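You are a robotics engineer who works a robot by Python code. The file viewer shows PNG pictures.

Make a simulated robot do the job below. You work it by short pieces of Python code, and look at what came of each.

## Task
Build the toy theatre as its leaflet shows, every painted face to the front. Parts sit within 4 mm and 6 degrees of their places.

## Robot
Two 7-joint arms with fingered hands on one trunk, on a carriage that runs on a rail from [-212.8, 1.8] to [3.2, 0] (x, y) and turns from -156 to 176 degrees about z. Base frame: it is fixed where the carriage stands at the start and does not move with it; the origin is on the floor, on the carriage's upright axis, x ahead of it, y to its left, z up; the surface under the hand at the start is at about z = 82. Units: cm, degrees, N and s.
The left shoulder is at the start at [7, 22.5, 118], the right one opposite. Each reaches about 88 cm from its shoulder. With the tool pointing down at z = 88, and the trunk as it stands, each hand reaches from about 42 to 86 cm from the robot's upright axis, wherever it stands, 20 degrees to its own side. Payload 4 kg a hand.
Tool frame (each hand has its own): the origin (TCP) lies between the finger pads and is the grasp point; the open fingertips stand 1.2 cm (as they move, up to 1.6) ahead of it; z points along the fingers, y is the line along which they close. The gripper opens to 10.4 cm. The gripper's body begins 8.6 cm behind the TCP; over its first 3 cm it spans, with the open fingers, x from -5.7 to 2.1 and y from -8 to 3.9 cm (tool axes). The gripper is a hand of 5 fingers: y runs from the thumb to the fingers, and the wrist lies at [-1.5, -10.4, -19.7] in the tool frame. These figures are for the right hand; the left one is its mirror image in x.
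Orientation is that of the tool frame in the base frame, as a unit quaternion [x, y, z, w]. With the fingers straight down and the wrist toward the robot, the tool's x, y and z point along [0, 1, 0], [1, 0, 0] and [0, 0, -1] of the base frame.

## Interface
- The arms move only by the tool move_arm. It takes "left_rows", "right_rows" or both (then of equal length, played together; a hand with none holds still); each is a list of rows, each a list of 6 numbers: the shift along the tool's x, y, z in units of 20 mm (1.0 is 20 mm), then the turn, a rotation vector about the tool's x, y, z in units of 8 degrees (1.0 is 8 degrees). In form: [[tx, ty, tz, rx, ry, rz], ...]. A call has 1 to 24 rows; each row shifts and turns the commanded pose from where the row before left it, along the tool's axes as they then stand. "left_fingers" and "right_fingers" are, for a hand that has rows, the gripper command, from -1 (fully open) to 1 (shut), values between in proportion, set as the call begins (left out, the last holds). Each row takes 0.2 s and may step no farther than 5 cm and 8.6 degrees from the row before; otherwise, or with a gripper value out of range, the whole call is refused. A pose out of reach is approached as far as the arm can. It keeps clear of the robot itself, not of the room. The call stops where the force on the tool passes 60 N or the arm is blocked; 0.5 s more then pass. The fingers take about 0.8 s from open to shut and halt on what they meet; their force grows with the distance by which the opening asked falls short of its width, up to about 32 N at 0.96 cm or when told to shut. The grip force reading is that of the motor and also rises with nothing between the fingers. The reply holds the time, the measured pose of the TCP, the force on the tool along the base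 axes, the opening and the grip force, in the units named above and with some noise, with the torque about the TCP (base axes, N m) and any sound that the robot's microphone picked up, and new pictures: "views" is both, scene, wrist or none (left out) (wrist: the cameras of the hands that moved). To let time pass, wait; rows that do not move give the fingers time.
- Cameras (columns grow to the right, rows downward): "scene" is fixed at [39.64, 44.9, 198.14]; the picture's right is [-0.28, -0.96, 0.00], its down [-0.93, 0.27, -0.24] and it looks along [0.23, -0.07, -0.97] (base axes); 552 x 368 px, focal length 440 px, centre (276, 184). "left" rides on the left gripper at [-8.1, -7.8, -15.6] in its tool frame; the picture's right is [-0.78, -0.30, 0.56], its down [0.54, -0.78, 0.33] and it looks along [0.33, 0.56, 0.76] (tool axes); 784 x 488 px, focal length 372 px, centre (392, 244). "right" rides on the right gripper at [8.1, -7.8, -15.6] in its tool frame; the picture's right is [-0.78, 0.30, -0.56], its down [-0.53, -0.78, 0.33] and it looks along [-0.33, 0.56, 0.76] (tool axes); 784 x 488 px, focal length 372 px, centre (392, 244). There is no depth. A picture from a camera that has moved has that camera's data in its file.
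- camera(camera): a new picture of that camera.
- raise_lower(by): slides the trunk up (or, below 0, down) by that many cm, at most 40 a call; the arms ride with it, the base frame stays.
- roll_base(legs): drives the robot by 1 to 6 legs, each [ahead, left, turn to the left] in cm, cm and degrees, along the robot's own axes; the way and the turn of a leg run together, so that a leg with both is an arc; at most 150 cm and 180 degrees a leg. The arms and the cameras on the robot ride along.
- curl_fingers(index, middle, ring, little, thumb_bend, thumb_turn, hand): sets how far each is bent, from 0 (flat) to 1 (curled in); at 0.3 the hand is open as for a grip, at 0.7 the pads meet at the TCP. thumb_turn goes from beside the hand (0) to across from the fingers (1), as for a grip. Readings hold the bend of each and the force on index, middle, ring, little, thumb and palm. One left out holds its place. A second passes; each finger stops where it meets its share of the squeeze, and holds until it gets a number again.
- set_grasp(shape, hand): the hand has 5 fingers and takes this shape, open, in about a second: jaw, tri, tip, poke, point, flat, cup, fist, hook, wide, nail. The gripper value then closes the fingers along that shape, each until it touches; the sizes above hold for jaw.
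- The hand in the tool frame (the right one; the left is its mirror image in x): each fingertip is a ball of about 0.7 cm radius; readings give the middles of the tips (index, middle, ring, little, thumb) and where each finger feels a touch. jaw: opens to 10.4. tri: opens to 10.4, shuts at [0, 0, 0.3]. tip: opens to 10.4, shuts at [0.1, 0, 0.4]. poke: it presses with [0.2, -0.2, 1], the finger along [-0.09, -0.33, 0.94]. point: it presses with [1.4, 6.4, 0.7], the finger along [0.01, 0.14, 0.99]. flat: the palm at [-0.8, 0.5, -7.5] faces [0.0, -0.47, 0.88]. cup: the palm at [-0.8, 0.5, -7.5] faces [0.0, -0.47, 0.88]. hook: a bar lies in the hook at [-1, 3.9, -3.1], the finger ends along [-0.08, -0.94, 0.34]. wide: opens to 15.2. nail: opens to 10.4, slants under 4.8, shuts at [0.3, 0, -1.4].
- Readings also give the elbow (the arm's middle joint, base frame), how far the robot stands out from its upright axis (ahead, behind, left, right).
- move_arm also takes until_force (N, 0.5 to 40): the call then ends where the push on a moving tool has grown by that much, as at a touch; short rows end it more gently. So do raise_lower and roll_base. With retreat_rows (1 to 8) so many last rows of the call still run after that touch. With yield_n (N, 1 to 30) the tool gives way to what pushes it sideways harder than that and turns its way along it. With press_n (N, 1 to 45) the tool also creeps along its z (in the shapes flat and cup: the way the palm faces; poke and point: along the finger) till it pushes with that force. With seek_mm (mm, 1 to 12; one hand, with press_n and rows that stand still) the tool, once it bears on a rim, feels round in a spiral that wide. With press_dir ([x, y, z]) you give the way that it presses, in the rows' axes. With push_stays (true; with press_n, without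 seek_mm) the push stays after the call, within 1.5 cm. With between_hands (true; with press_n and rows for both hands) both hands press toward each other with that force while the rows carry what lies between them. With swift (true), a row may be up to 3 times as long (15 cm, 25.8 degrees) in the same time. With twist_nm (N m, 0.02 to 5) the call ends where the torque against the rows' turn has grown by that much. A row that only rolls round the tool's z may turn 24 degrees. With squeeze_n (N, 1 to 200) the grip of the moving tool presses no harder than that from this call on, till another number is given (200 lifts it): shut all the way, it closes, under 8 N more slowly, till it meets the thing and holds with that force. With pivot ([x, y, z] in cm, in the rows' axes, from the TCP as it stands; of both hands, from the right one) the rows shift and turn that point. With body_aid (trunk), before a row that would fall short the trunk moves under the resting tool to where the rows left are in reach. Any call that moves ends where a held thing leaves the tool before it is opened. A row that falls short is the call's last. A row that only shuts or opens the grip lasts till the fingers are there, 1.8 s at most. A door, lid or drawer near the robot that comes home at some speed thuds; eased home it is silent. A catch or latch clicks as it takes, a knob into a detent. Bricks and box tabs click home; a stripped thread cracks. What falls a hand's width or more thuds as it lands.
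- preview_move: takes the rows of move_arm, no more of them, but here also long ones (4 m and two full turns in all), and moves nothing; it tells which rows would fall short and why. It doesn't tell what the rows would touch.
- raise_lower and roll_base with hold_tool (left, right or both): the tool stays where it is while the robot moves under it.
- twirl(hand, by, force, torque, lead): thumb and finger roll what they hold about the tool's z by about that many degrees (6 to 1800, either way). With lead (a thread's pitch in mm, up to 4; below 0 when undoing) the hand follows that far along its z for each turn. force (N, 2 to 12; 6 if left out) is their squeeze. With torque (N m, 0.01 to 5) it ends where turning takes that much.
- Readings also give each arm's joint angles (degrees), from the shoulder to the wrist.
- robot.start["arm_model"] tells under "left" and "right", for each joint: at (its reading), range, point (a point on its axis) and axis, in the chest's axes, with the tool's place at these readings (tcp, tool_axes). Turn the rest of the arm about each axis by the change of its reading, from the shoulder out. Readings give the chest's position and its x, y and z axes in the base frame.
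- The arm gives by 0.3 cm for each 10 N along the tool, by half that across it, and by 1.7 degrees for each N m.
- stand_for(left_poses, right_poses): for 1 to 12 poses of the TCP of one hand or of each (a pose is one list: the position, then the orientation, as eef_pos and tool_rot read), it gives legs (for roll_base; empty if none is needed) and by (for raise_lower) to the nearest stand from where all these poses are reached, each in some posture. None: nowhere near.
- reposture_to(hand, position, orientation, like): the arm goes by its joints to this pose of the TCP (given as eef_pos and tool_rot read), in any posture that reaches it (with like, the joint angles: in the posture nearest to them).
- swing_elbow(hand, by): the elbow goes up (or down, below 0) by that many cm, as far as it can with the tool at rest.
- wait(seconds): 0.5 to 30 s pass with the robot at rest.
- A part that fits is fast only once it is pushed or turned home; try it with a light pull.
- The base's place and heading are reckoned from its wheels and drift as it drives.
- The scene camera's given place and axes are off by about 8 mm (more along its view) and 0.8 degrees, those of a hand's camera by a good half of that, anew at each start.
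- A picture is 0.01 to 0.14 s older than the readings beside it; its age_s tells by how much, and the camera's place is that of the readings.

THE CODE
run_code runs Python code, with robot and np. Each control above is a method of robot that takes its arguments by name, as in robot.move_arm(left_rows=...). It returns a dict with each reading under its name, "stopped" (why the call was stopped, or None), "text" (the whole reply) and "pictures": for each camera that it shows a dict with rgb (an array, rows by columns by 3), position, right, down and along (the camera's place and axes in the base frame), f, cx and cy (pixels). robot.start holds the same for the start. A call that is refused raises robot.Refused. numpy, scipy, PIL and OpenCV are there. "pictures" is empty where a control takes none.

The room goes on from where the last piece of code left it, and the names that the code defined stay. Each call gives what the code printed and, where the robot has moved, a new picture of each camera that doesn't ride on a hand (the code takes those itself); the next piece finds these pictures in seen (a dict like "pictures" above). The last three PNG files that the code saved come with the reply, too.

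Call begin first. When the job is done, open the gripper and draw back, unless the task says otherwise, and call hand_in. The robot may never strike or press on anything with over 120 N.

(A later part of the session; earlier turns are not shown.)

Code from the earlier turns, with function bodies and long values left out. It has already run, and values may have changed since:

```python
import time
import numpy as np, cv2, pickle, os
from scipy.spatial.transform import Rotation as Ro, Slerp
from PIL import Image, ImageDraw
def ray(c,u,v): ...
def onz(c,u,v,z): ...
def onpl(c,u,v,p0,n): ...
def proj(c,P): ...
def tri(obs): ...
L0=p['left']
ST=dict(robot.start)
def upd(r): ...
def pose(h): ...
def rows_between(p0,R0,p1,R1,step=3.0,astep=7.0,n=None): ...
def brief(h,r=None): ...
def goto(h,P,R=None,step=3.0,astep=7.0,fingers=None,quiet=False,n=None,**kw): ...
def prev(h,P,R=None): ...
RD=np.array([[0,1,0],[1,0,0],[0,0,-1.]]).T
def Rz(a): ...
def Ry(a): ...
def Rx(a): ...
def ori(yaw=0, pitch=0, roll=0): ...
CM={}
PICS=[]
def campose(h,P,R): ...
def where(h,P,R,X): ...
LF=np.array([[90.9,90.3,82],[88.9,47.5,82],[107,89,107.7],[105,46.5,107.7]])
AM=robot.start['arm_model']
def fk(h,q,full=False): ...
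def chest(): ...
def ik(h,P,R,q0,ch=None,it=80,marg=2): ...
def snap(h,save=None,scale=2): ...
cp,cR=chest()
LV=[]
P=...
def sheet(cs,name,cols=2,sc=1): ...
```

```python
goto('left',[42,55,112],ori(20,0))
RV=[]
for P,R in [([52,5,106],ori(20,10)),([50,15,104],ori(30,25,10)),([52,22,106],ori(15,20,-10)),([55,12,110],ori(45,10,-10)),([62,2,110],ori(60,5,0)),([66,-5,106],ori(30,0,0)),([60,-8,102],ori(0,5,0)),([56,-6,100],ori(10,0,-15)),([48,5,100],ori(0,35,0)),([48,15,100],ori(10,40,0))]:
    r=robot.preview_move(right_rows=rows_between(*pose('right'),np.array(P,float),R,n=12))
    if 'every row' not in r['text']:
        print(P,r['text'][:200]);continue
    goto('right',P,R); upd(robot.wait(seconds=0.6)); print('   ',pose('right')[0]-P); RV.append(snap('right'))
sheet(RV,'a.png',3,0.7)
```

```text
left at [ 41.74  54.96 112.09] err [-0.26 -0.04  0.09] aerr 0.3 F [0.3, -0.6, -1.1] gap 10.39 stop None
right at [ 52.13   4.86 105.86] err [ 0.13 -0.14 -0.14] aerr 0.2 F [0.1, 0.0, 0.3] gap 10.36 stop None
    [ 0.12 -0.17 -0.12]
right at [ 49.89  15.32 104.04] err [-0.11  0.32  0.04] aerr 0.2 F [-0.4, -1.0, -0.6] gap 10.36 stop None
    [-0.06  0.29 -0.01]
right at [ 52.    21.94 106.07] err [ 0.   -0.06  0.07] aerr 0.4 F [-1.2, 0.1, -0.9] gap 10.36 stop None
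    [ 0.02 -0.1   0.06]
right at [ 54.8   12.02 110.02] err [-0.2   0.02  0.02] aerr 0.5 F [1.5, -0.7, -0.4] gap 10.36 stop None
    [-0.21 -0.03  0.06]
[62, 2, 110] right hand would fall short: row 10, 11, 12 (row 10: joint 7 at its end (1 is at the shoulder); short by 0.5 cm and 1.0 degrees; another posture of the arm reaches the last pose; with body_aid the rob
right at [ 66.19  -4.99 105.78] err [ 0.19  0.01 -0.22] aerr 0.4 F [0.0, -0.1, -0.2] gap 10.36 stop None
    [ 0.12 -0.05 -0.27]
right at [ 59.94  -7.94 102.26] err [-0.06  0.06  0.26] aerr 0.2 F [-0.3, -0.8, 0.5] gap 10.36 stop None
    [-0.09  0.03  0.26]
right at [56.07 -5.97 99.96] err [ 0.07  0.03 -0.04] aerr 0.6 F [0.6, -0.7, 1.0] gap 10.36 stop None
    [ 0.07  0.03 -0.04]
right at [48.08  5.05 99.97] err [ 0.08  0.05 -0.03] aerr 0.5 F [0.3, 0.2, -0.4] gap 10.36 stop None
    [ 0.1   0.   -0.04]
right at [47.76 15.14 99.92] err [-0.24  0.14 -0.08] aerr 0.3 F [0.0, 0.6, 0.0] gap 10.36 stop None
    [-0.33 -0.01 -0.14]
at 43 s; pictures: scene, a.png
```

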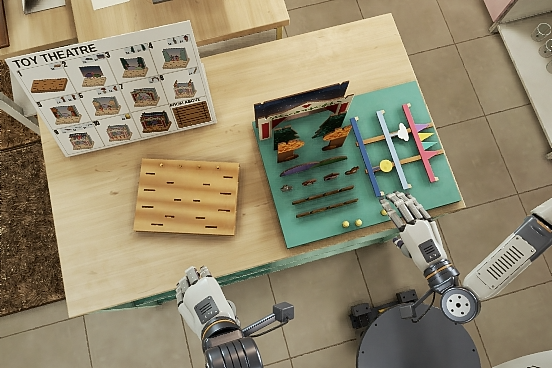

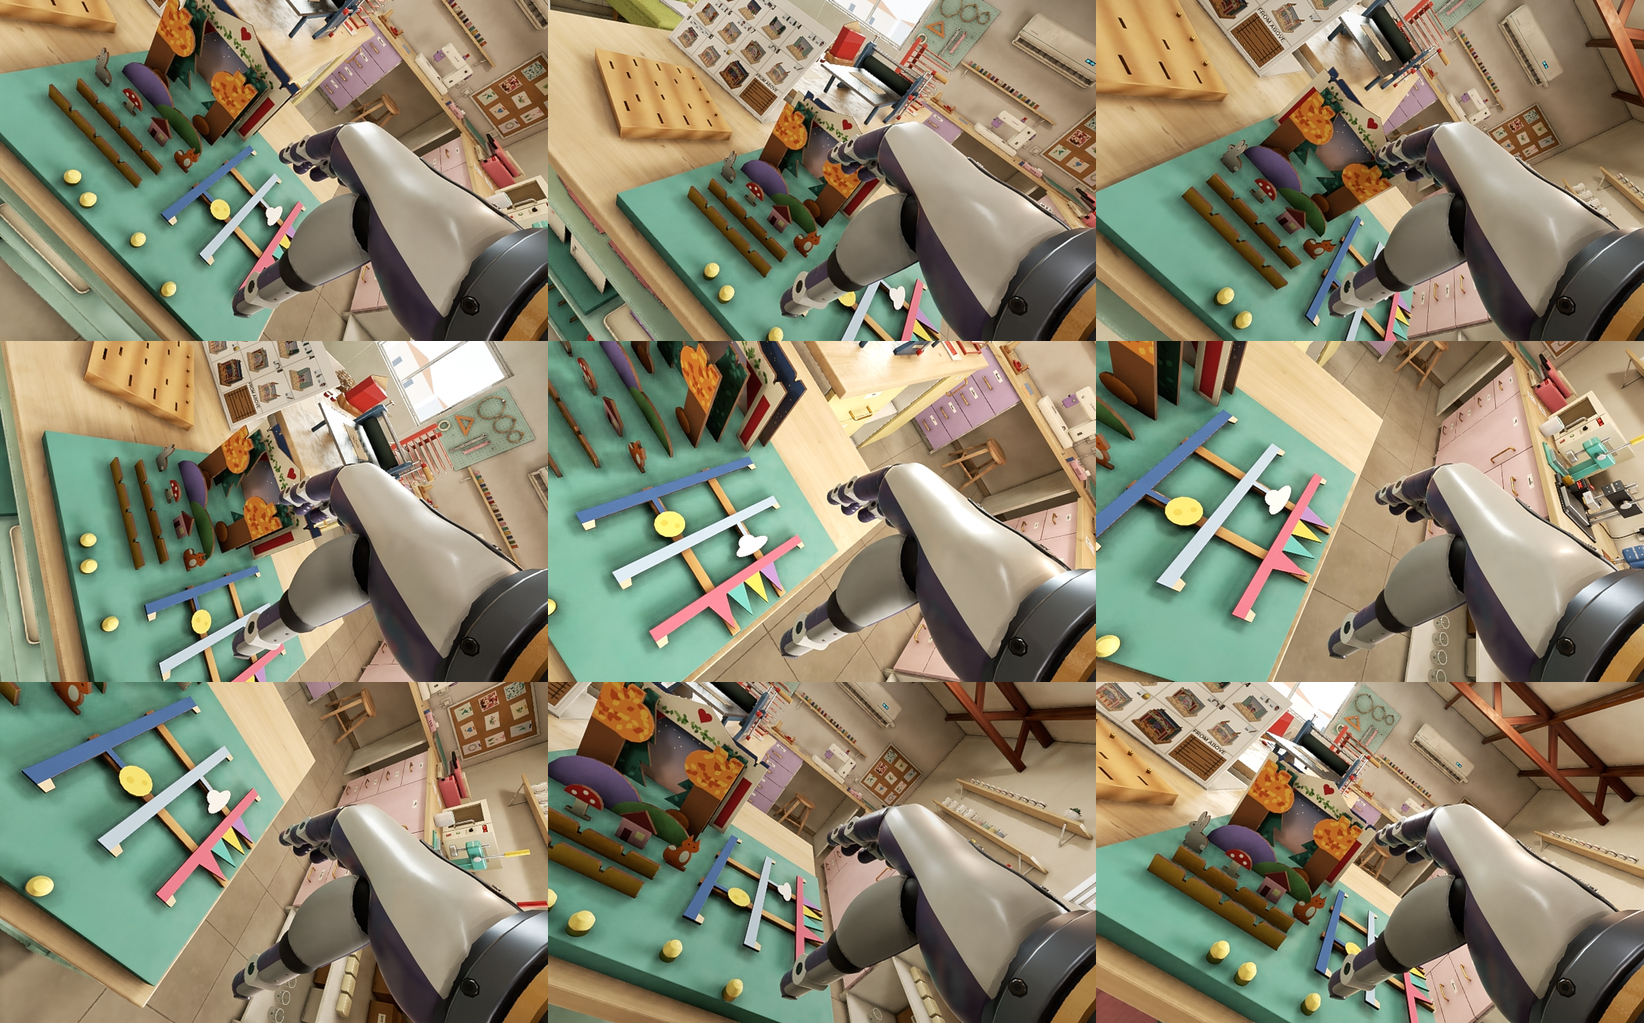

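```python
from scipy.optimize import least_squares
from scipy.sparse import lil_matrix
def camR(c): 
    M=np.stack([c['right'],c['down'],c['along']],1);U,_,V=np.linalg.svd(M);return U@V
for h in('left','right'):
    cs=[c for c in PICS if c['h']==h]
    ts=np.array([c['tR'].T@(c['position']-c['tp']) for c in cs]);Rs=Ro.from_matrix([c['tR'].T@camR(c) for c in cs])
    print(h,ts.mean(0),ts.std(0),np.degrees((Rs*Rs.mean().inv()).as_rotvec()).std(0))
    CM[h]=(ts.mean(0),Rs.mean().as_matrix())
def handmask(h):
    m=np.full((488,784),255,np.uint8)
    poly=np.array([[0,290],[160,190],[240,140],[300,145],[400,195],[400,240],[350,262],[400,350],[450,385],[478,440],[460,470],[380,440],[250,385],[200,488],[0,488]])
    if h=='right': poly=np.c_[784-poly[:,0],poly[:,1]+ (poly[:,1]<270)*10]
    cv2.fillPoly(m,[poly.astype(np.int32)],0);return cv2.erode(m,np.ones((9,9),np.uint8))
sift=cv2.SIFT_create(nfeatures=4000,contrastThreshold=0.015,enable_precise_upscale=True)
def feats(c):
    if 'kp' not in c:
        g=cv2.cvtColor(c['rgb'],cv2.COLOR_RGB2GRAY)
        k,d=sift.detectAndCompute(g,handmask(c['h']) if c['h']!='scene' else None)
        d=np.sqrt(d/d.sum(1,keepdims=True))
        c['kp']=np.array([x.pt for x in k])+0.5;c['de']=d.astype(np.float32)
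    return c['kp'],c['de']
def matches(a,b,thr=14):
    ka,da=feats(a);kb,db=feats(b)
    m=cv2.BFMatcher().knnMatch(da,db,k=2)
    g=np.array([(x.queryIdx,x.trainIdx) for x,y in m if x.distance<0.8*y.distance]).reshape(-1,2)
    if len(g)<12: return np.zeros((0,2),int)
    na=np.c_[(ka[g[:,0]]-[a['cx'],a['cy']])/a['f'],np.ones(len(g))];nb=np.c_[(kb[g[:,1]]-[b['cx'],b['cy']])/b['f'],np.ones(len(g))]
    ra=na@camR(a).T;rb=nb@camR(b).T;t=b['position']-a['position']
    n=np.cross(t,ra);n/=np.linalg.norm(n,axis=1,keepdims=True)
    ok=np.abs((n*rb).sum(1))*372<thr
    g=g[ok];na=na[ok];nb=nb[ok]
    if len(g)<12: return np.zeros((0,2),int)
    E,inl=cv2.findEssentialMat(na[:,:2],nb[:,:2],np.eye(3),cv2.RANSAC,0.999,1.2/372)
    return g[inl.ravel()>0]
CS=[c for c in PICS if c['h']!='scene']
MT={}
for i in range(len(CS)):
    for j in range(i+1,len(CS)):
        g=matches(CS[i],CS[j])
        if len(g)>=12: MT[i,j]=g
print({k:len(v) for k,v in MT.items()})
```

```text
left [ -8.11  -7.73 -15.7 ] [0.08 0.07 0.11] [0.08 0.08 0.09]
right [  8.1   -7.84 -15.6 ] [0.1  0.08 0.09] [0.08 0.1  0.09]
{(0, 2): 200, (0, 3): 55, (0, 4): 43, (0, 5): 34, (0, 6): 58, (0, 7): 274, (0, 8): 162, (0, 9): 236, (0, 10): 67, (0, 12): 125, (0, 13): 87, (0, 14): 110, (0, 19): 81, (1, 10): 13, (1, 11): 88, (1, 12): 17, (1, 14): 51, (1, 15): 99, (1, 16): 191, (1, 17): 104, (1, 18): 20, (2, 3): 65, (2, 4): 118, (2, 5): 151, (2, 6): 197, (2, 7): 398, (2, 8): 33, (2, 9): 159, (2, 12): 104, (2, 13): 55, (2, 14): 88, (2, 18): 12, (2, 19): 119, (3, 4): 235, (3, 5): 179, (3, 6): 58, (3, 7): 16, (4, 5): 285, (4, 6): 202, (4, 7): 58, (4, 8): 15, (4, 9): 13, (4, 12): 41, (4, 13): 28, (4, 14): 18, (4, 19): 40, (5, 6): 218, (5, 7): 51, (5, 12): 52, (5, 13): 24, (5, 14): 27, (5, 18): 13, (5, 19): 52, (6, 7): 115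, (6, 8): 17, (6, 9): 15, (6, 12): 61, (6, 13): 35, (6, 14): 40, (6, 19): 61, (7, 8): 83, (7, 9): 165, (7, 10): 27, (7, 12): 97, (7, 13): 58, (7, 14): 82, (7, 18): 12, (7, 19): 87, (8, 9): 199, (8, 10): 198, (8, 11): 19, (8, 12): 31, (8, 13): 61, (8, 14): 31, (8, 18): 19, (8, 19): 49, (9, 10): 90, (9, 12): 31, (9, 13): 35, (9, 14): 37, (9, 18): 12, (9, 19): 20, (10, 11): 73, (10, 12): 91, (10, 13): 88, (10, 14): 48, (10, 15): 14, (10, 16): 17, (10, 17): 46, (10, 18): 70, (10, 19): 63, (11, 12): 168, (11, 13): 97, (11, 14): 212, (11, 15): 79, (11, 16): 34, (11, 17): 89, (11, 18): 158, (11, 19): 71, (12, 13): 175, (12, 14): 251, (12, 15): 12, (12, 17): 22, (12, 18): 95, (12, 19): 125, (13, 14): 120, (13, 17): 16, (13, 18): 84, (13, 19): 158, (14, 15): 13, (14, 17): 14, (14, 18): 68, (14, 19): 104, (15, 16): 64, (15, 17): 55, (15, 18): 12, (16, 17): 129, (17, 18): 71, (18, 19): 185}
at 43 s; pictures: none, as the robot has not moved
```

```python
def build_tracks(CS,MT):
    par={}
    def f(x):
        while par.setdefault(x,x)!=x:
            par[x]=par[par[x]];x=par[x]
        return x
    for (i,j),g in MT.items():
        for a,b in g: par[f((i,a))]=f((j,b))
    T={}
    for x in list(par): T.setdefault(f(x),[]).append(x)
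    return [t for t in T.values() if len({i for i,_ in t})==len(t) and len(t)>=3]
TR=build_tracks(CS,MT);print(len(TR))
def toolpose_est(c):
    t,R=CM[c['h']];R2=camR(c)@R.T;P2=c['position']-R2@t
    Rm=Ro.from_matrix([R2,c['tR']]).mean().as_matrix()
    return (P2+c['tp'])/2,Rm
X0=[];obs=[]
for t in TR:
    P,e=tri([(CS[i],*CS[i]['kp'][k]) for i,k in t])
    d=[(P-CS[i]['position'])@CS[i]['along'] for i,k in t]
    if max(e)<14 and min(d)>10 and max(d)<600:
        for i,k in t: obs.append((i,len(X0),*CS[i]['kp'][k]))
        X0.append(P)
X0=np.array(X0);obs=np.array(obs);print(len(X0),len(obs))
def run_ba(CS,X0,obs,intr=True):
    ci=obs[:,0].astype(int);pi=obs[:,1].astype(int);uv=obs[:,2:]
    n=len(CS);hh=np.array([c['h']=='right' for c in CS]).astype(int)
    TP=np.array([toolpose_est(c)[0] for c in CS]);TRm=np.array([toolpose_est(c)[1] for c in CS])
    t0=np.array([CM['left'][0],CM['right'][0]]);R0=np.array([CM['left'][1],CM['right'][1]])
    def unpack(x): return x[:20].reshape(2,10),x[20:20+6*n].reshape(n,6),x[20+6*n:].reshape(-1,3)
    def res(x):
        m,d,X=unpack(x)
        Rm=R0@Ro.from_rotvec(np.radians(m[:,3:6])).as_matrix();tm=t0+m[:,:3]
        Rt=TRm@Ro.from_rotvec(np.radians(d[:,3:])).as_matrix();Pt=TP+d[:,:3]
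        Rc=Rt@Rm[hh];Pc=Pt+np.einsum('nij,nj->ni',Rt,tm[hh])
        Y=np.einsum('nji,nj->ni',Rc[ci],X[pi]-Pc[ci]);xy=Y[:,:2]/Y[:,2:]
        mm=m[hh[ci]];r2=(xy**2).sum(1,keepdims=True)
        pr=xy*(1+mm[:,7:8]*0.01*r2)*(371.8+mm[:,6:7])+[392,244]+mm[:,8:10]
        e=(pr-uv)/0.4;nn=np.linalg.norm(e,axis=1,keepdims=True)+1e-9
        e=e*np.sqrt(4*np.log1p(nn**2/4))/nn
        s=[.6,.6,.6,.6,.6,.6]+([5,5,3,3] if intr else [1e-3]*4)
        return np.r_[e.ravel(),(d/[.05,.05,.05,.07,.07,.07]).ravel(),(m/s).ravel()]
    x0=np.r_[np.zeros(20+6*n),X0.ravel()]
    S=lil_matrix((2*len(obs)+6*n+20,len(x0)),dtype=int);ii=np.arange(len(obs))
    for a in(0,1):
        for k in range(10):S[2*ii+a,hh[ci]*10+k]=1
        for k in range(6):S[2*ii+a,20+6*ci+k]=1
        for k in range(3):S[2*ii+a,20+6*n+3*pi+k]=1
    for k in range(6*n):S[2*len(obs)+k,20+k]=1
    for k in range(20):S[2*len(obs)+6*n+k,k]=1
    from scipy.optimize._numdiff import approx_derivative,group_columns
    from scipy.sparse.linalg import spsolve
    from scipy.sparse import diags
    S=S.tocsr();grp=group_columns(S);x=x0;lam=1e-4;r=res(x)
    for it in range(60):
        J=approx_derivative(res,x,method='2-point',abs_step=1e-5,sparsity=(S,grp));H=(J.T@J).tocsc();g=J.T@r
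        while True:
            dx=-spsolve(H+diags(lam*H.diagonal()+1e-9).tocsc(),g);r2=res(x+dx)
            if r2@r2<r@r or lam>1e3:break
            lam*=5
        imp=r@r-r2@r2;x=x+dx;r=r2;lam=max(lam/5,1e-9)
        if imp<0.05:break
    m,d,X=unpack(x);e=np.linalg.norm(r[:2*len(obs)].reshape(-1,2),axis=1)*0.4
    print(it,'cost',r@r,'median px',np.median(e));print(m);print('pose corr std',d.std(0))
    return m,d,X,TP,TRm
t=time.time();BA1=run_ba(CS,X0,obs,True);print(time.time()-t)
BA0=run_ba(CS,X0,obs,False);print(BA0[1])
```

```text
1350
1304 5103
40 cost 5929.631936061412 median px 0.21523655303019448
[[ 0.63  0.1   0.55 -0.28 -0.39 -0.3   0.11 -0.01 -0.07  0.04]
 [ 0.31 -0.13 -0.52 -0.16 -0.1   0.22  0.24 -0.03 -0.09 -0.34]]
pose corr std [0.03 0.04 0.04 0.03 0.04 0.04]
26.948129415512085
50 cost 5619.10261429933 median px 0.21532952063923838
[[ 0.62  0.11  0.56 -0.28 -0.4  -0.3   0.   -0.    0.    0.  ]
 [ 0.28 -0.14 -0.52 -0.19 -0.1   0.22  0.   -0.   -0.   -0.  ]]
pose corr std [0.03 0.04 0.04 0.04 0.04 0.04]
[[ 0.03 -0.01 -0.03 -0.02  0.02 -0.01]
 [ 0.01  0.02 -0.01  0.01 -0.07  0.01]
 [-0.   -0.01  0.09  0.01 -0.08 -0.05]
 [ 0.07 -0.05 -0.07 -0.04 -0.01  0.08]
 [-0.04 -0.06  0.05 -0.01 -0.03 -0.02]
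 [-0.01  0.06 -0.06 -0.01  0.07 -0.01]
 [-0.01  0.02 -0.   -0.01 -0.03 -0.  ]
 [-0.02  0.04  0.05 -0.04  0.07 -0.01]
 [ 0.04 -0.    0.03  0.02 -0.   -0.04]
 [-0.06  0.02 -0.08  0.08 -0.03  0.01]
 [-0.04 -0.   -0.01  0.02  0.03  0.04]
 [-0.01  0.02  0.    0.04 -0.04  0.06]
 [-0.03 -0.07 -0.03  0.01  0.01  0.03]
 [ 0.03 -0.    0.02  0.01  0.01 -0.01]
 [-0.    0.04 -0.02 -0.03  0.02 -0.03]
 [-0.02 -0.05  0.07 -0.04  0.05 -0.02]
 [-0.01 -0.08  0.01  0.01  0.   -0.05]
 [ 0.02 -0.01  0.02 -0.07  0.06 -0.  ]
 [ 0.05  0.08 -0.01  0.07  0.01 -0.03]
 [ 0.02  0.04 -0.02 -0.   -0.04  0.04]]
at 43 s; pictures: none, as the robot has not moved
```

```python
m,d,X,TP,TRm=BA0
CAL={}
for i,h in enumerate(('left','right')):
    CAL[h]=(CM[h][0]+m[i,:3],CM[h][1]@Ro.from_rotvec(np.radians(m[i,3:6])).as_matrix())
def setcam(c,Pt,Rt):
    t,R=CAL[c['h']];Rc=Rt@R
    c['position']=Pt+Rt@t;c['right'],c['down'],c['along']=Rc.T;c['TP']=Pt;c['TR']=Rt;c['f']=371.8
for i,c in enumerate(CS):
    c['raw']={k:np.array(c[k]) for k in('position','right','down','along')}
    setcam(c,TP[i]+d[i,:3],TRm[i]@Ro.from_rotvec(np.radians(d[i,3:])).as_matrix())
MAPX=X
# link key points to map points
for c in CS: c['mp']={}
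for i,j,u,v in obs:
    c=CS[int(i)];k=int(np.argmin(np.abs(c['kp']-[u,v]).sum(1)));c['mp'][k]=int(j)
def crop(c,box,name=None,sc=4,grid=10,pts=None,lines=None,gain=1.0):
    x0,y0,x1,y1=[int(v) for v in box]
    a=c['rgb']
    if gain!=1: a=(255*(a/255.)**(1/gain)).astype(np.uint8)
    im=Image.fromarray(a).crop((x0,y0,x1,y1)).resize((int((x1-x0)*sc),int((y1-y0)*sc)),Image.BICUBIC)
    dr=ImageDraw.Draw(im)
    if grid:
        for x in range(-(-x0//grid)*grid,x1,grid):
            dr.line([((x-x0)*sc,0),((x-x0)*sc,6)],fill='yellow')
            if (x//grid)%2==0: dr.text(((x-x0)*sc+2,6),str(x),fill='yellow')
        for y in range(-(-y0//grid)*grid,y1,grid):
            dr.line([(0,(y-y0)*sc),(6,(y-y0)*sc)],fill='yellow')
            if (y//grid)%2==0: dr.text((8,(y-y0)*sc-5),str(y),fill='yellow')
    if pts is not None:
        for u,v in proj(c,pts):
            x,y=(u-x0)*sc,(v-y0)*sc;dr.ellipse([x-2,y-2,x+2,y+2],outline='red')
    if lines is not None:
        for l in lines:
            dr.line([tuple(q) for q in (proj(c,l)-[x0,y0])*sc],fill='cyan')
    if name: im.save(name)
    return im
def ortho(c,o,ex,ey,w,h,ppc=30,name=None,grid=1,gain=1.0,lab=(0,0),sg=(1,1)):
    # picture of the plane o+ex*a+ey*b, a in 0..w to the right, b in 0..h downward
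    a,b=np.meshgrid((np.arange(int(w*ppc))+.5)/ppc,(np.arange(int(h*ppc))+.5)/ppc)
    P=np.array(o,float)+a[...,None]*np.array(ex,float)+b[...,None]*np.array(ey,float)
    uv=(proj(c,P.reshape(-1,3))-.5).reshape(*a.shape,2).astype(np.float32)
    im=cv2.remap(c['rgb'],uv[...,0],uv[...,1],cv2.INTER_CUBIC)
    if gain!=1: im=(255*(im/255.)**(1/gain)).astype(np.uint8)
    if grid:
        I=Image.fromarray(im);dr=ImageDraw.Draw(I)
        for k in np.arange(0,w,grid):
            dr.line([(k*ppc,0),(k*ppc,6)],fill='yellow');dr.text((k*ppc+2,6),'%g'%round(lab[0]+sg[0]*k,1),fill='yellow')
        for k in np.arange(0,h,grid):
            dr.line([(0,k*ppc),(6,k*ppc)],fill='yellow');dr.text((8,k*ppc-5),'%g'%round(lab[1]+sg[1]*k,1),fill='yellow')
        for k in np.arange(0,w,grid):
            for l in np.arange(0,h,grid): dr.point([(k*ppc,l*ppc),(k*ppc+1,l*ppc),(k*ppc,l*ppc+1),(k*ppc-1,l*ppc),(k*ppc,l*ppc-1)],fill='cyan')
        im=np.array(I)
    if name: Image.fromarray(im).save(name)
    return im
def top(c,x0,x1,y0,y1,z,ppc=30,name=None,**k):
    return ortho(c,[x1,y1,z],[0,-1,0],[-1,0,0],y1-y0,x1-x0,ppc,name,lab=(y1,x1),sg=(-1,-1),**k)
def front(c,x,y0,y1,z0,z1,ppc=30,name=None,**k):
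    return ortho(c,[x,y1,z1],[0,-1,0],[0,0,-1],y1-y0,z1-z0,ppc,name,lab=(y1,z1),sg=(-1,-1),**k)
sel=(X[:,0]>55)&(X[:,0]<85)&(X[:,1]>44)&(X[:,1]<78)&(X[:,2]>78)&(X[:,2]<88)
print(np.sort(X[sel,2]))
sel=(X[:,0]>85)&(X[:,0]<112)&(X[:,1]>46)&(X[:,1]<92)&(X[:,2]>82.5)&(X[:,2]<112)
Q=X[sel]
for _ in range(5):
    c0=Q.mean(0);nn=np.linalg.svd(Q-c0)[2][2];e=(Q-c0)@nn;Q=Q[np.abs(e)<max(0.1,2*e.std())]
print(len(Q),c0,nn,e.std());LFP=(c0,nn*np.sign(nn[2]))
```

```text
[78.05 80.18 80.43 81.11 81.78 82.03 82.1  82.12 82.9  82.97 83.47 83.7  83.77 83.85 83.87 83.91 83.98 84.04 84.12 84.19 84.22 84.28 84.31 84.35 84.37 84.4
 84.4  84.42 84.43 84.44 84.45 84.45 84.46 84.46 84.47 84.48 84.48 84.48 84.49 84.49 84.51 84.51 84.53 84.53 84.54 84.54 84.56 84.56 84.56 84.57 84.58 84.59
 84.59 84.6  84.61 84.62 84.62 84.62 84.63 84.64 84.64 84.65 84.67 84.67 84.71 84.73 84.73 84.73 84.78 84.78 84.79 84.86 85.19 85.19 85.2  85.29 85.44]
407 [95.56 63.91 94.03] [-0.87  0.03  0.5 ] 0.05731399968298667
at 43 s; pictures: none, as the robot has not moved
```

```python
_snap0=snap
def avgpose(h,n=1):
    return pose(h)
def snap(h,save=None,scale=2):
    c=_snap0(h,save,scale)
    if h!='scene':
        c['raw']={k:np.array(c[k]) for k in('position','right','down','along')}
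        setcam(c,*toolpose_est(c))
    return c
goto('right',[48,0,116],ori(0,20))
prev('left',[25,62,118],ori(75,50))
```

```text
right at [ 48.32  -0.01 116.18] err [ 0.32 -0.01  0.18] aerr 0.4 F [0.3, 0.0, -0.7] gap 10.36 stop None
left hand would fall short: row 10, 11, 12 (row 10: joint 4 at its end (1 is at the shoulder); short by 0.8 cm and 3.0 degrees; the last pose is in reach with the trunk moved by -10.0 cm; with body_aid the robot looks for a place from which the rows are in reach)
left fingertips at the last pose, as now bent (base frame): [[26.8, 65.7, 122.2], [25.2, 66.2, 122.2], [23.5, 66.5, 122.6], [21.6, 65.2, 123.6], [24.2, 58.5, 113.3]]
at 45 s; pictures: scene
```

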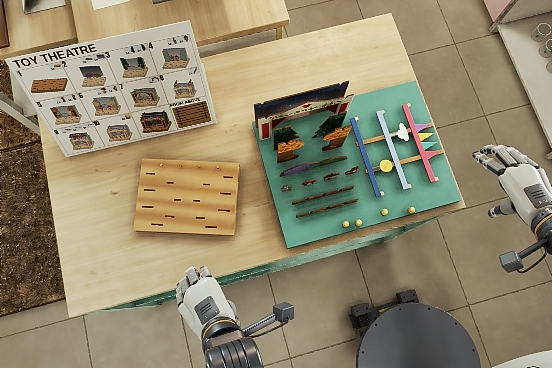

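```python
r=prev('left',[22,70,116],ori(100,25))
if 'every row' in r['text']:
    goto('left',[22,70,116],ori(100,25)); c=snap('left','l.png',1.5)
```

```text
left hand would fall short: row 12 (row 12: joint 1, 6 at its end (1 is at the shoulder); short by 2.0 cm and 7.0 degrees; another posture of the arm reaches the last pose; with body_aid the robot looks for a place from which the rows are in reach)
left fingertips at the last pose, as now bent (base frame): [[21.8, 75.4, 118.2], [20.1, 75.2, 118.1], [18.5, 74.9, 118.5], [17.2, 73.5, 120.1], [23.1, 64.8, 113.3]]
at 45 s; pictures: scene
```

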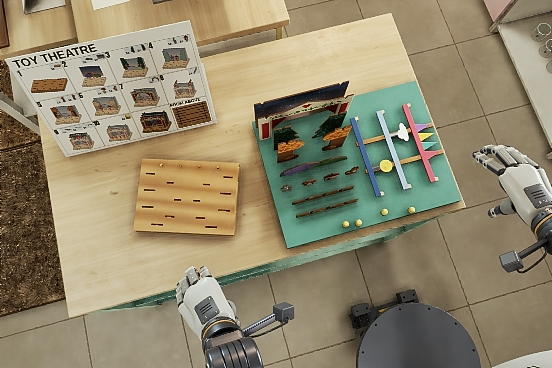

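```python
def ok(h,P,R):
    r=robot.preview_move(**{h+'_rows':rows_between(*pose(h),np.array(P,float),R,n=12)})
    if 'every row' not in r['text']: print('NO',P,r['text'].split('\n')[0][:260]);return False
    return True
if ok('left',[26,66,116],ori(80,25)):
    goto('left',[26,66,116],ori(80,25)); c=snap('left','l.png',1.5)
print(ST['left_joint angles'],ST['right_joint angles'],ST['stands out'])
```

```text
left at [ 26.2   66.12 116.  ] err [0.2  0.12 0.  ] aerr 0.5 F [0.2, 0.9, 0.1] gap 10.39 stop None
[-29.6, 62.8, 75.5, 128.8, 21.3, -115.1, 47.8] [117.9, 22.0, -89.8, 123.3, -118.8, 95.5, -80.3] [55.0, 234.9, 72.8, 39.0]
at 47 s; pictures: scene, l.png
```

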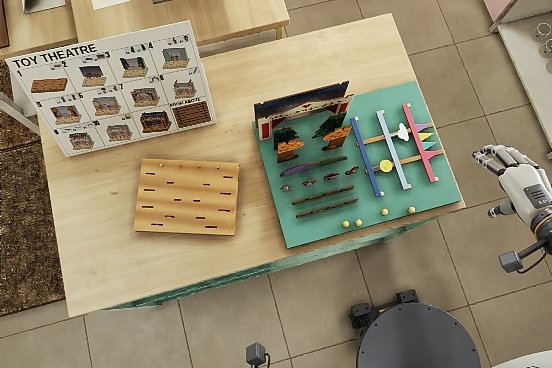

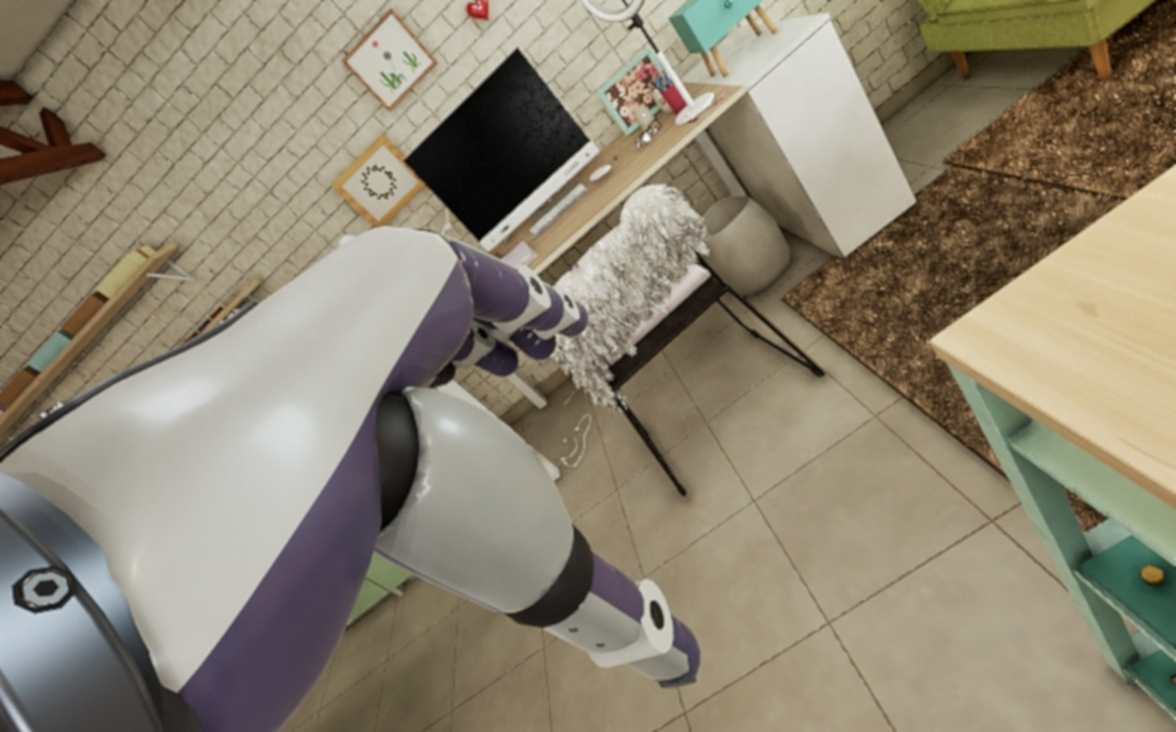

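```python
goto('left',[38,42,116],ori(10,0))
r=upd(robot.roll_base(legs=[[3,0,0],[0,0,80]]))
print(r['text'])
```

```text
left at [ 38.23  42.01 115.77] err [ 0.23  0.01 -0.23] aerr 0.4 F [-0.3, 0.3, 0.2] gap 10.39 stop None
clock: 53.9
left_eef_pos: [-31.73, 45.03, 115.78]
left_tool_rot: [-0.002, 1.0, 0.001, 0.0]
left_contact_force: [0.6, -1.1, -0.2]
left_moment: [-0.01, 0.02, 0.02]
left_finger_gap: 10.39
left_finger_force: 0.1
left_shape: jaw
left_bend: [0.3, 0.3, 0.3, 0.3, 0.3, 0.97]
left_finger forces: [0.0, 0.1, 0.0, 0.1, 0.0, 0.0]
left_fingertips: [[-0.59, 5.81, 0.16], [1.12, 5.92, 0.45], [2.84, 6.0, 0.03], [4.28, 5.75, -1.88], [-0.04, -5.89, 0.29]]
left_joint angles: [-25.0, 83.9, 67.0, 126.8, 85.4, -99.2, 38.9]
left_elbow: [-51.19, 16.66, 115.84]
right_eef_pos: [11.46, 47.43, 116.12]
right_tool_rot: [0.086, 0.981, 0.174, 0.017]
right_contact_force: [-0.9, 0.0, 0.5]
right_moment: [0.03, 0.04, -0.03]
right_finger_gap: 10.36
right_finger_force: 0.0
right_shape: jaw
right_bend: [0.3, 0.3, 0.3, 0.3, 0.3, 0.97]
right_finger forces: [0.0, 0.1, 0.1, 0.0, 0.0, 0.0]
right_fingertips: [[0.56, 5.85, 0.27], [-1.17, 5.87, 0.39], [-2.8, 5.96, -0.02], [-4.35, 5.68, -1.89], [-0.06, -5.93, 0.24]]
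right_joint angles: [117.9, 21.9, -89.8, 123.1, -118.6, 95.5, -80.5]
right_elbow: [42.35, 28.8, 133.0]
trunk travel left (down, up): [-67.4, 26.6]
robot x, y, heading: [2.94, 0.03, 79.9]
stands out: [55.1, 52.8, 236.5, 38.9]
chest position: [2.96, 0.03, 117.95]
chest axes: [[0.1783, 0.984, 0.0003], [-0.984, 0.1783, -0.0006], [-0.0006, -0.0001, 1.0]]
at 54 s; pictures: scene
```

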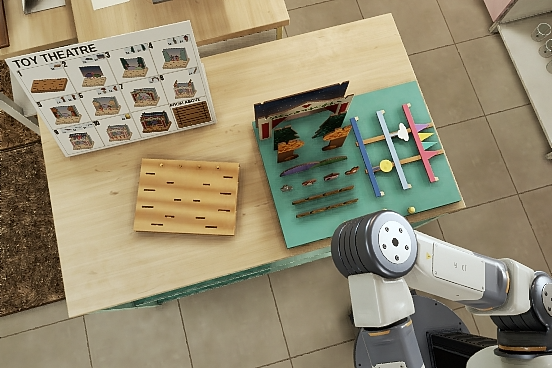

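```python
def campose(h,P,R):
    return np.array(P,float)+R@CAL[h][0],R@CAL[h][1]
def vcam(h,P,R):
    o,Rc=campose(h,P,R)
    return dict(position=o,right=Rc[:,0],down=Rc[:,1],along=Rc[:,2],f=371.8,cx=392,cy=244)
HM={h:handmask(h) for h in('left','right')}
def visible(h,P,R,X,marg=15):
    c=vcam(h,P,R);X=np.atleast_2d(X);uv=proj(c,X);z=(X-c['position'])@c['along']
    okk=(z>0)&(uv[:,0]>marg)&(uv[:,0]<784-marg)&(uv[:,1]>marg)&(uv[:,1]<488-marg)
    return np.array([o and HM[h][int(v),int(u)]>0 for o,(u,v) in zip(okk,uv)]),z
HS=np.array([[.6,5.9,.3,1],[-4.3,5.7,-1.9,1],[-2.8,6,0,1],[0,-6,.2,1],[-1.5,4,-7,4],[-1.5,-2,-11,5],[-1.5,-10.4,-19.7,6.5],[8.1,-7.8,-15.6,3.5]])
def spheres(h,q,ch=None):
    cp,cR=ch or chest();P,R,pts,_=fk(h,q,True)
    hs=HS.copy()
    if h=='left':hs[:,0]*=-1
    S=[np.r_[P+R@s[:3],s[3]] for s in hs]
    for t in np.linspace(0,1,6):
        S.append(np.r_[pts[1]*(1-t)+pts[3]*t,7]);S.append(np.r_[pts[3]*(1-t)+pts[5]*t,6])
    S=np.array(S);S[:,:3]=S[:,:3]@cR.T+cp;return S
def boxd(S,lo,hi):
    return (np.linalg.norm(np.maximum(0,np.maximum(np.array(lo)-S[:,:3],S[:,:3]-np.array(hi))),axis=1)-S[:,3]).min()
c0,nn=LFP
ex=np.cross([0,0,1],nn);ex/=np.linalg.norm(ex);ey=np.cross(ex,nn);print(ex,ey)
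LO=onpl(L0,328/2,243/2,c0,nn);print(LO)
im=ortho(CS[2],LO-ex*1-ey*1,ex,ey,46,33,30,'a.png',grid=2)
```

```text
[-0.03 -1.    0.  ] [-0.5   0.02 -0.87]
[104.66  86.66 108.54]
at 54 s; pictures: a.png
```

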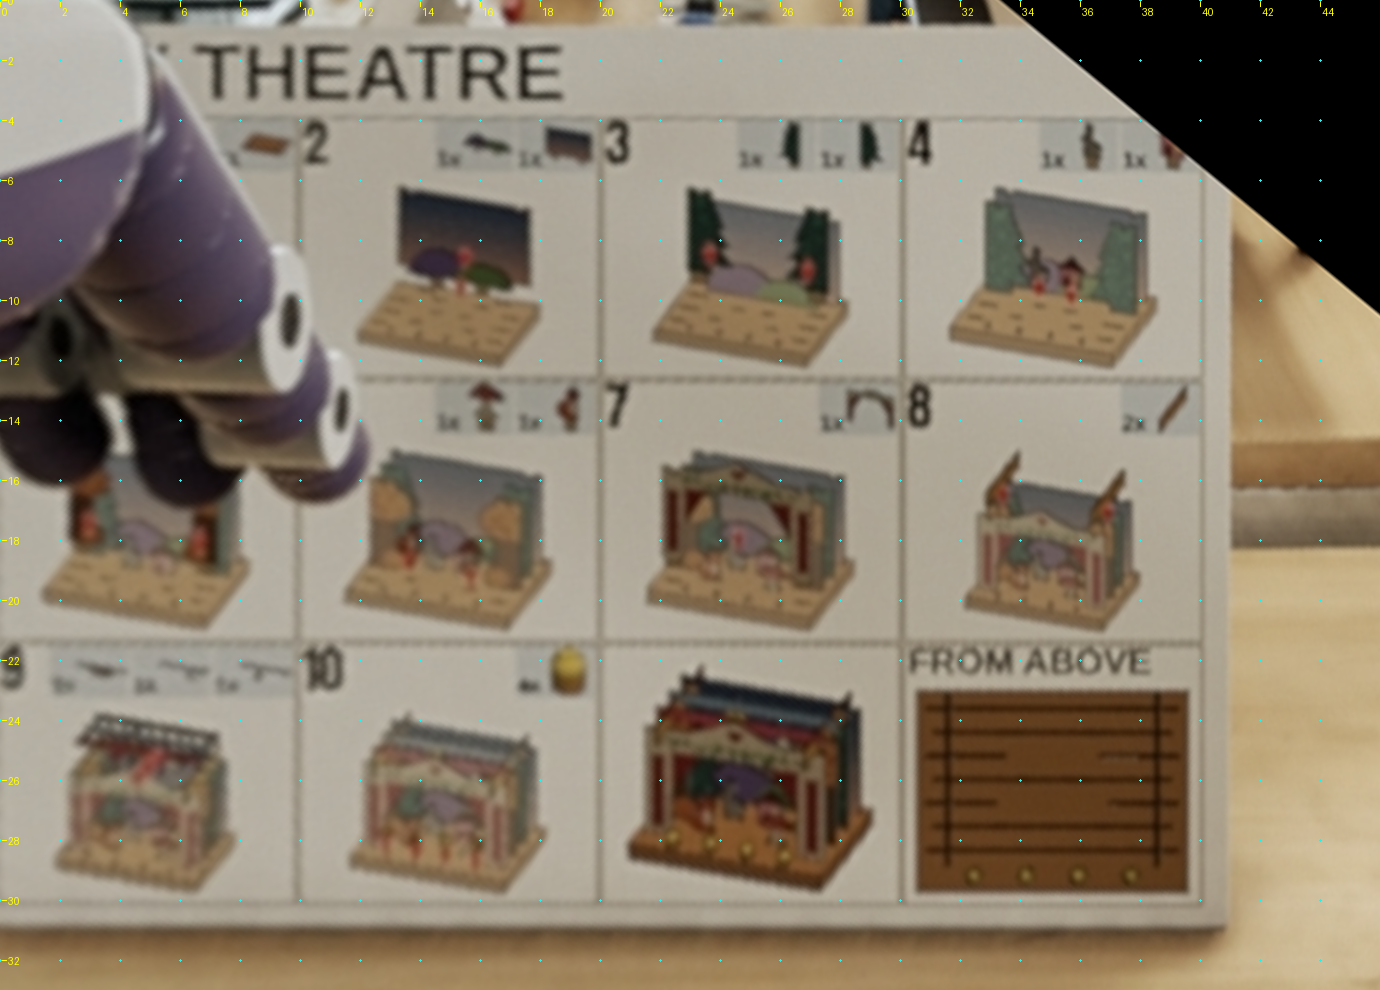

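```python
LO2=LO-ex-ey
def lf(a,b): return LO2+ex*a+ey*b
rng=np.random.default_rng(0)
def search_leaf(tg,N=1500):
    best=[]
    q0=ST['right_joint angles']
    for _ in range(N):
        R=ori(rng.uniform(-30,70),rng.uniform(-10,70),rng.uniform(-40,40))
        P=np.array([rng.uniform(70,92),rng.uniform(45,75),rng.uniform(92,115)])
        w=P+R@np.array([-1.5,-10.4,-19.7])
        if np.linalg.norm(w-[26.4,2.9,118])>64.5: continue
        v,z=visible('right',P,R,tg)
        if not v.all(): continue
        c=vcam('right',P,R);uv=proj(c,tg);ar=cv2.contourArea(uv.astype(np.float32))
        best.append((ar,P,R))
    best.sort(key=lambda x:-x[0])
    for ar,P,R in best[:40]:
        q,e=ik('right',P,R,[100,20,-70,40,-100,60,-90])
        if e>0.1:continue
        S=spheres('right',q)
        if ((S[:,:3]-c0)@nn-S[:,3]).min()<5 or boxd(S,[68,8,80],[87,40,103])<4 or (S[:,2]-S[:,3]).min()<89:continue
        return np.sqrt(ar),P,R,q
PL=[]
for a0,a1,b0,b1 in [(20,40,13,30),(20,40,4,21),(0,20,4,21),(0,20,13,30)]:
    s=search_leaf(np.array([lf(a0,b0),lf(a1,b0),lf(a1,b1),lf(a0,b1)]),30000)
    PL.append(s);print(s[0],s[1],s[3],Ro.from_matrix(s[2]@RD.T).as_euler('ZXY',degrees=True))
```

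```text
274.4498419997609 [84.27 51.41 96.86] [  86.17   44.25 -116.69   41.45 -154.46   72.2  -101.6 ] [  4.88 -30.07 -41.08]
255.22393355988225 [ 88.76  51.76 108.73] [  98.7    54.52 -111.21   48.03 -156.72   59.76 -122.43] [ 18.9  -32.68 -38.55]
209.56372707726632 [ 79.26  59.93 105.3 ] [  94.54   44.25  -97.62   39.83 -137.42   71.42  -71.89] [-11.49  25.16 -13.72]
219.37548412494155 [ 81.45  65.16 106.08] [  99.24   39.66 -137.88   41.66 -162.     41.29 -100.13] [ 35.4  -38.26 -49.44]
at 54 s; pictures: none, as the robot has not moved
```

```python
LFV=[]
if ok('right',[62,55,116],ori(30,25,-15)): goto('right',[62,55,116],ori(30,25,-15))
for i in (3,1,0):
    _,P,R,q=PL[i]
    if ok('right',P,R):
        goto('right',P,R);upd(robot.wait(seconds=0.6));LFV.append(snap('right'));print(ST['right_joint angles'],ST['right_elbow'])
ortho(LFV[0],lf(0,12),ex,ey,22,19,64,'a.png',grid=0,gain=1.2)
ortho(LFV[1],lf(19,3),ex,ey,22,19,64,'b.png',grid=0,gain=1.2)
ortho(LFV[2],lf(19,12),ex,ey,22,19,64,'c.png',grid=0,gain=1.2);
```

```text
right at [ 62.33  54.95 115.98] err [ 0.33 -0.05 -0.02] aerr 0.1 F [0.4, 0.2, 0.2] gap 10.36 stop None
right at [ 81.14  65.34 105.97] err [-0.31  0.18 -0.11] aerr 0.3 F [-0.4, -0.8, 0.2] gap 10.36 stop None
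[96.7, 40.3, -131.4, 41.1, -164.8, 42.2, -102.8] [51.77, 25.9, 120.15]
right at [ 88.76  51.67 108.62] err [-0.   -0.09 -0.11] aerr 0.3 F [0.0, 0.0, 0.6] gap 10.36 stop None
[107.1, 51.4, -132.5, 48.5, -146.6, 56.9, -114.9] [55.51, 19.18, 123.68]
right at [84.29 51.28 97.02] err [ 0.02 -0.13  0.16] aerr 0.3 F [0.9, 0.1, -0.1] gap 10.36 stop None
[90.9, 42.0, -131.1, 41.8, -144.7, 70.0, -97.7] [52.45, 25.01, 117.4]
at 66 s; pictures: scene, a.png, b.png, c.png
```

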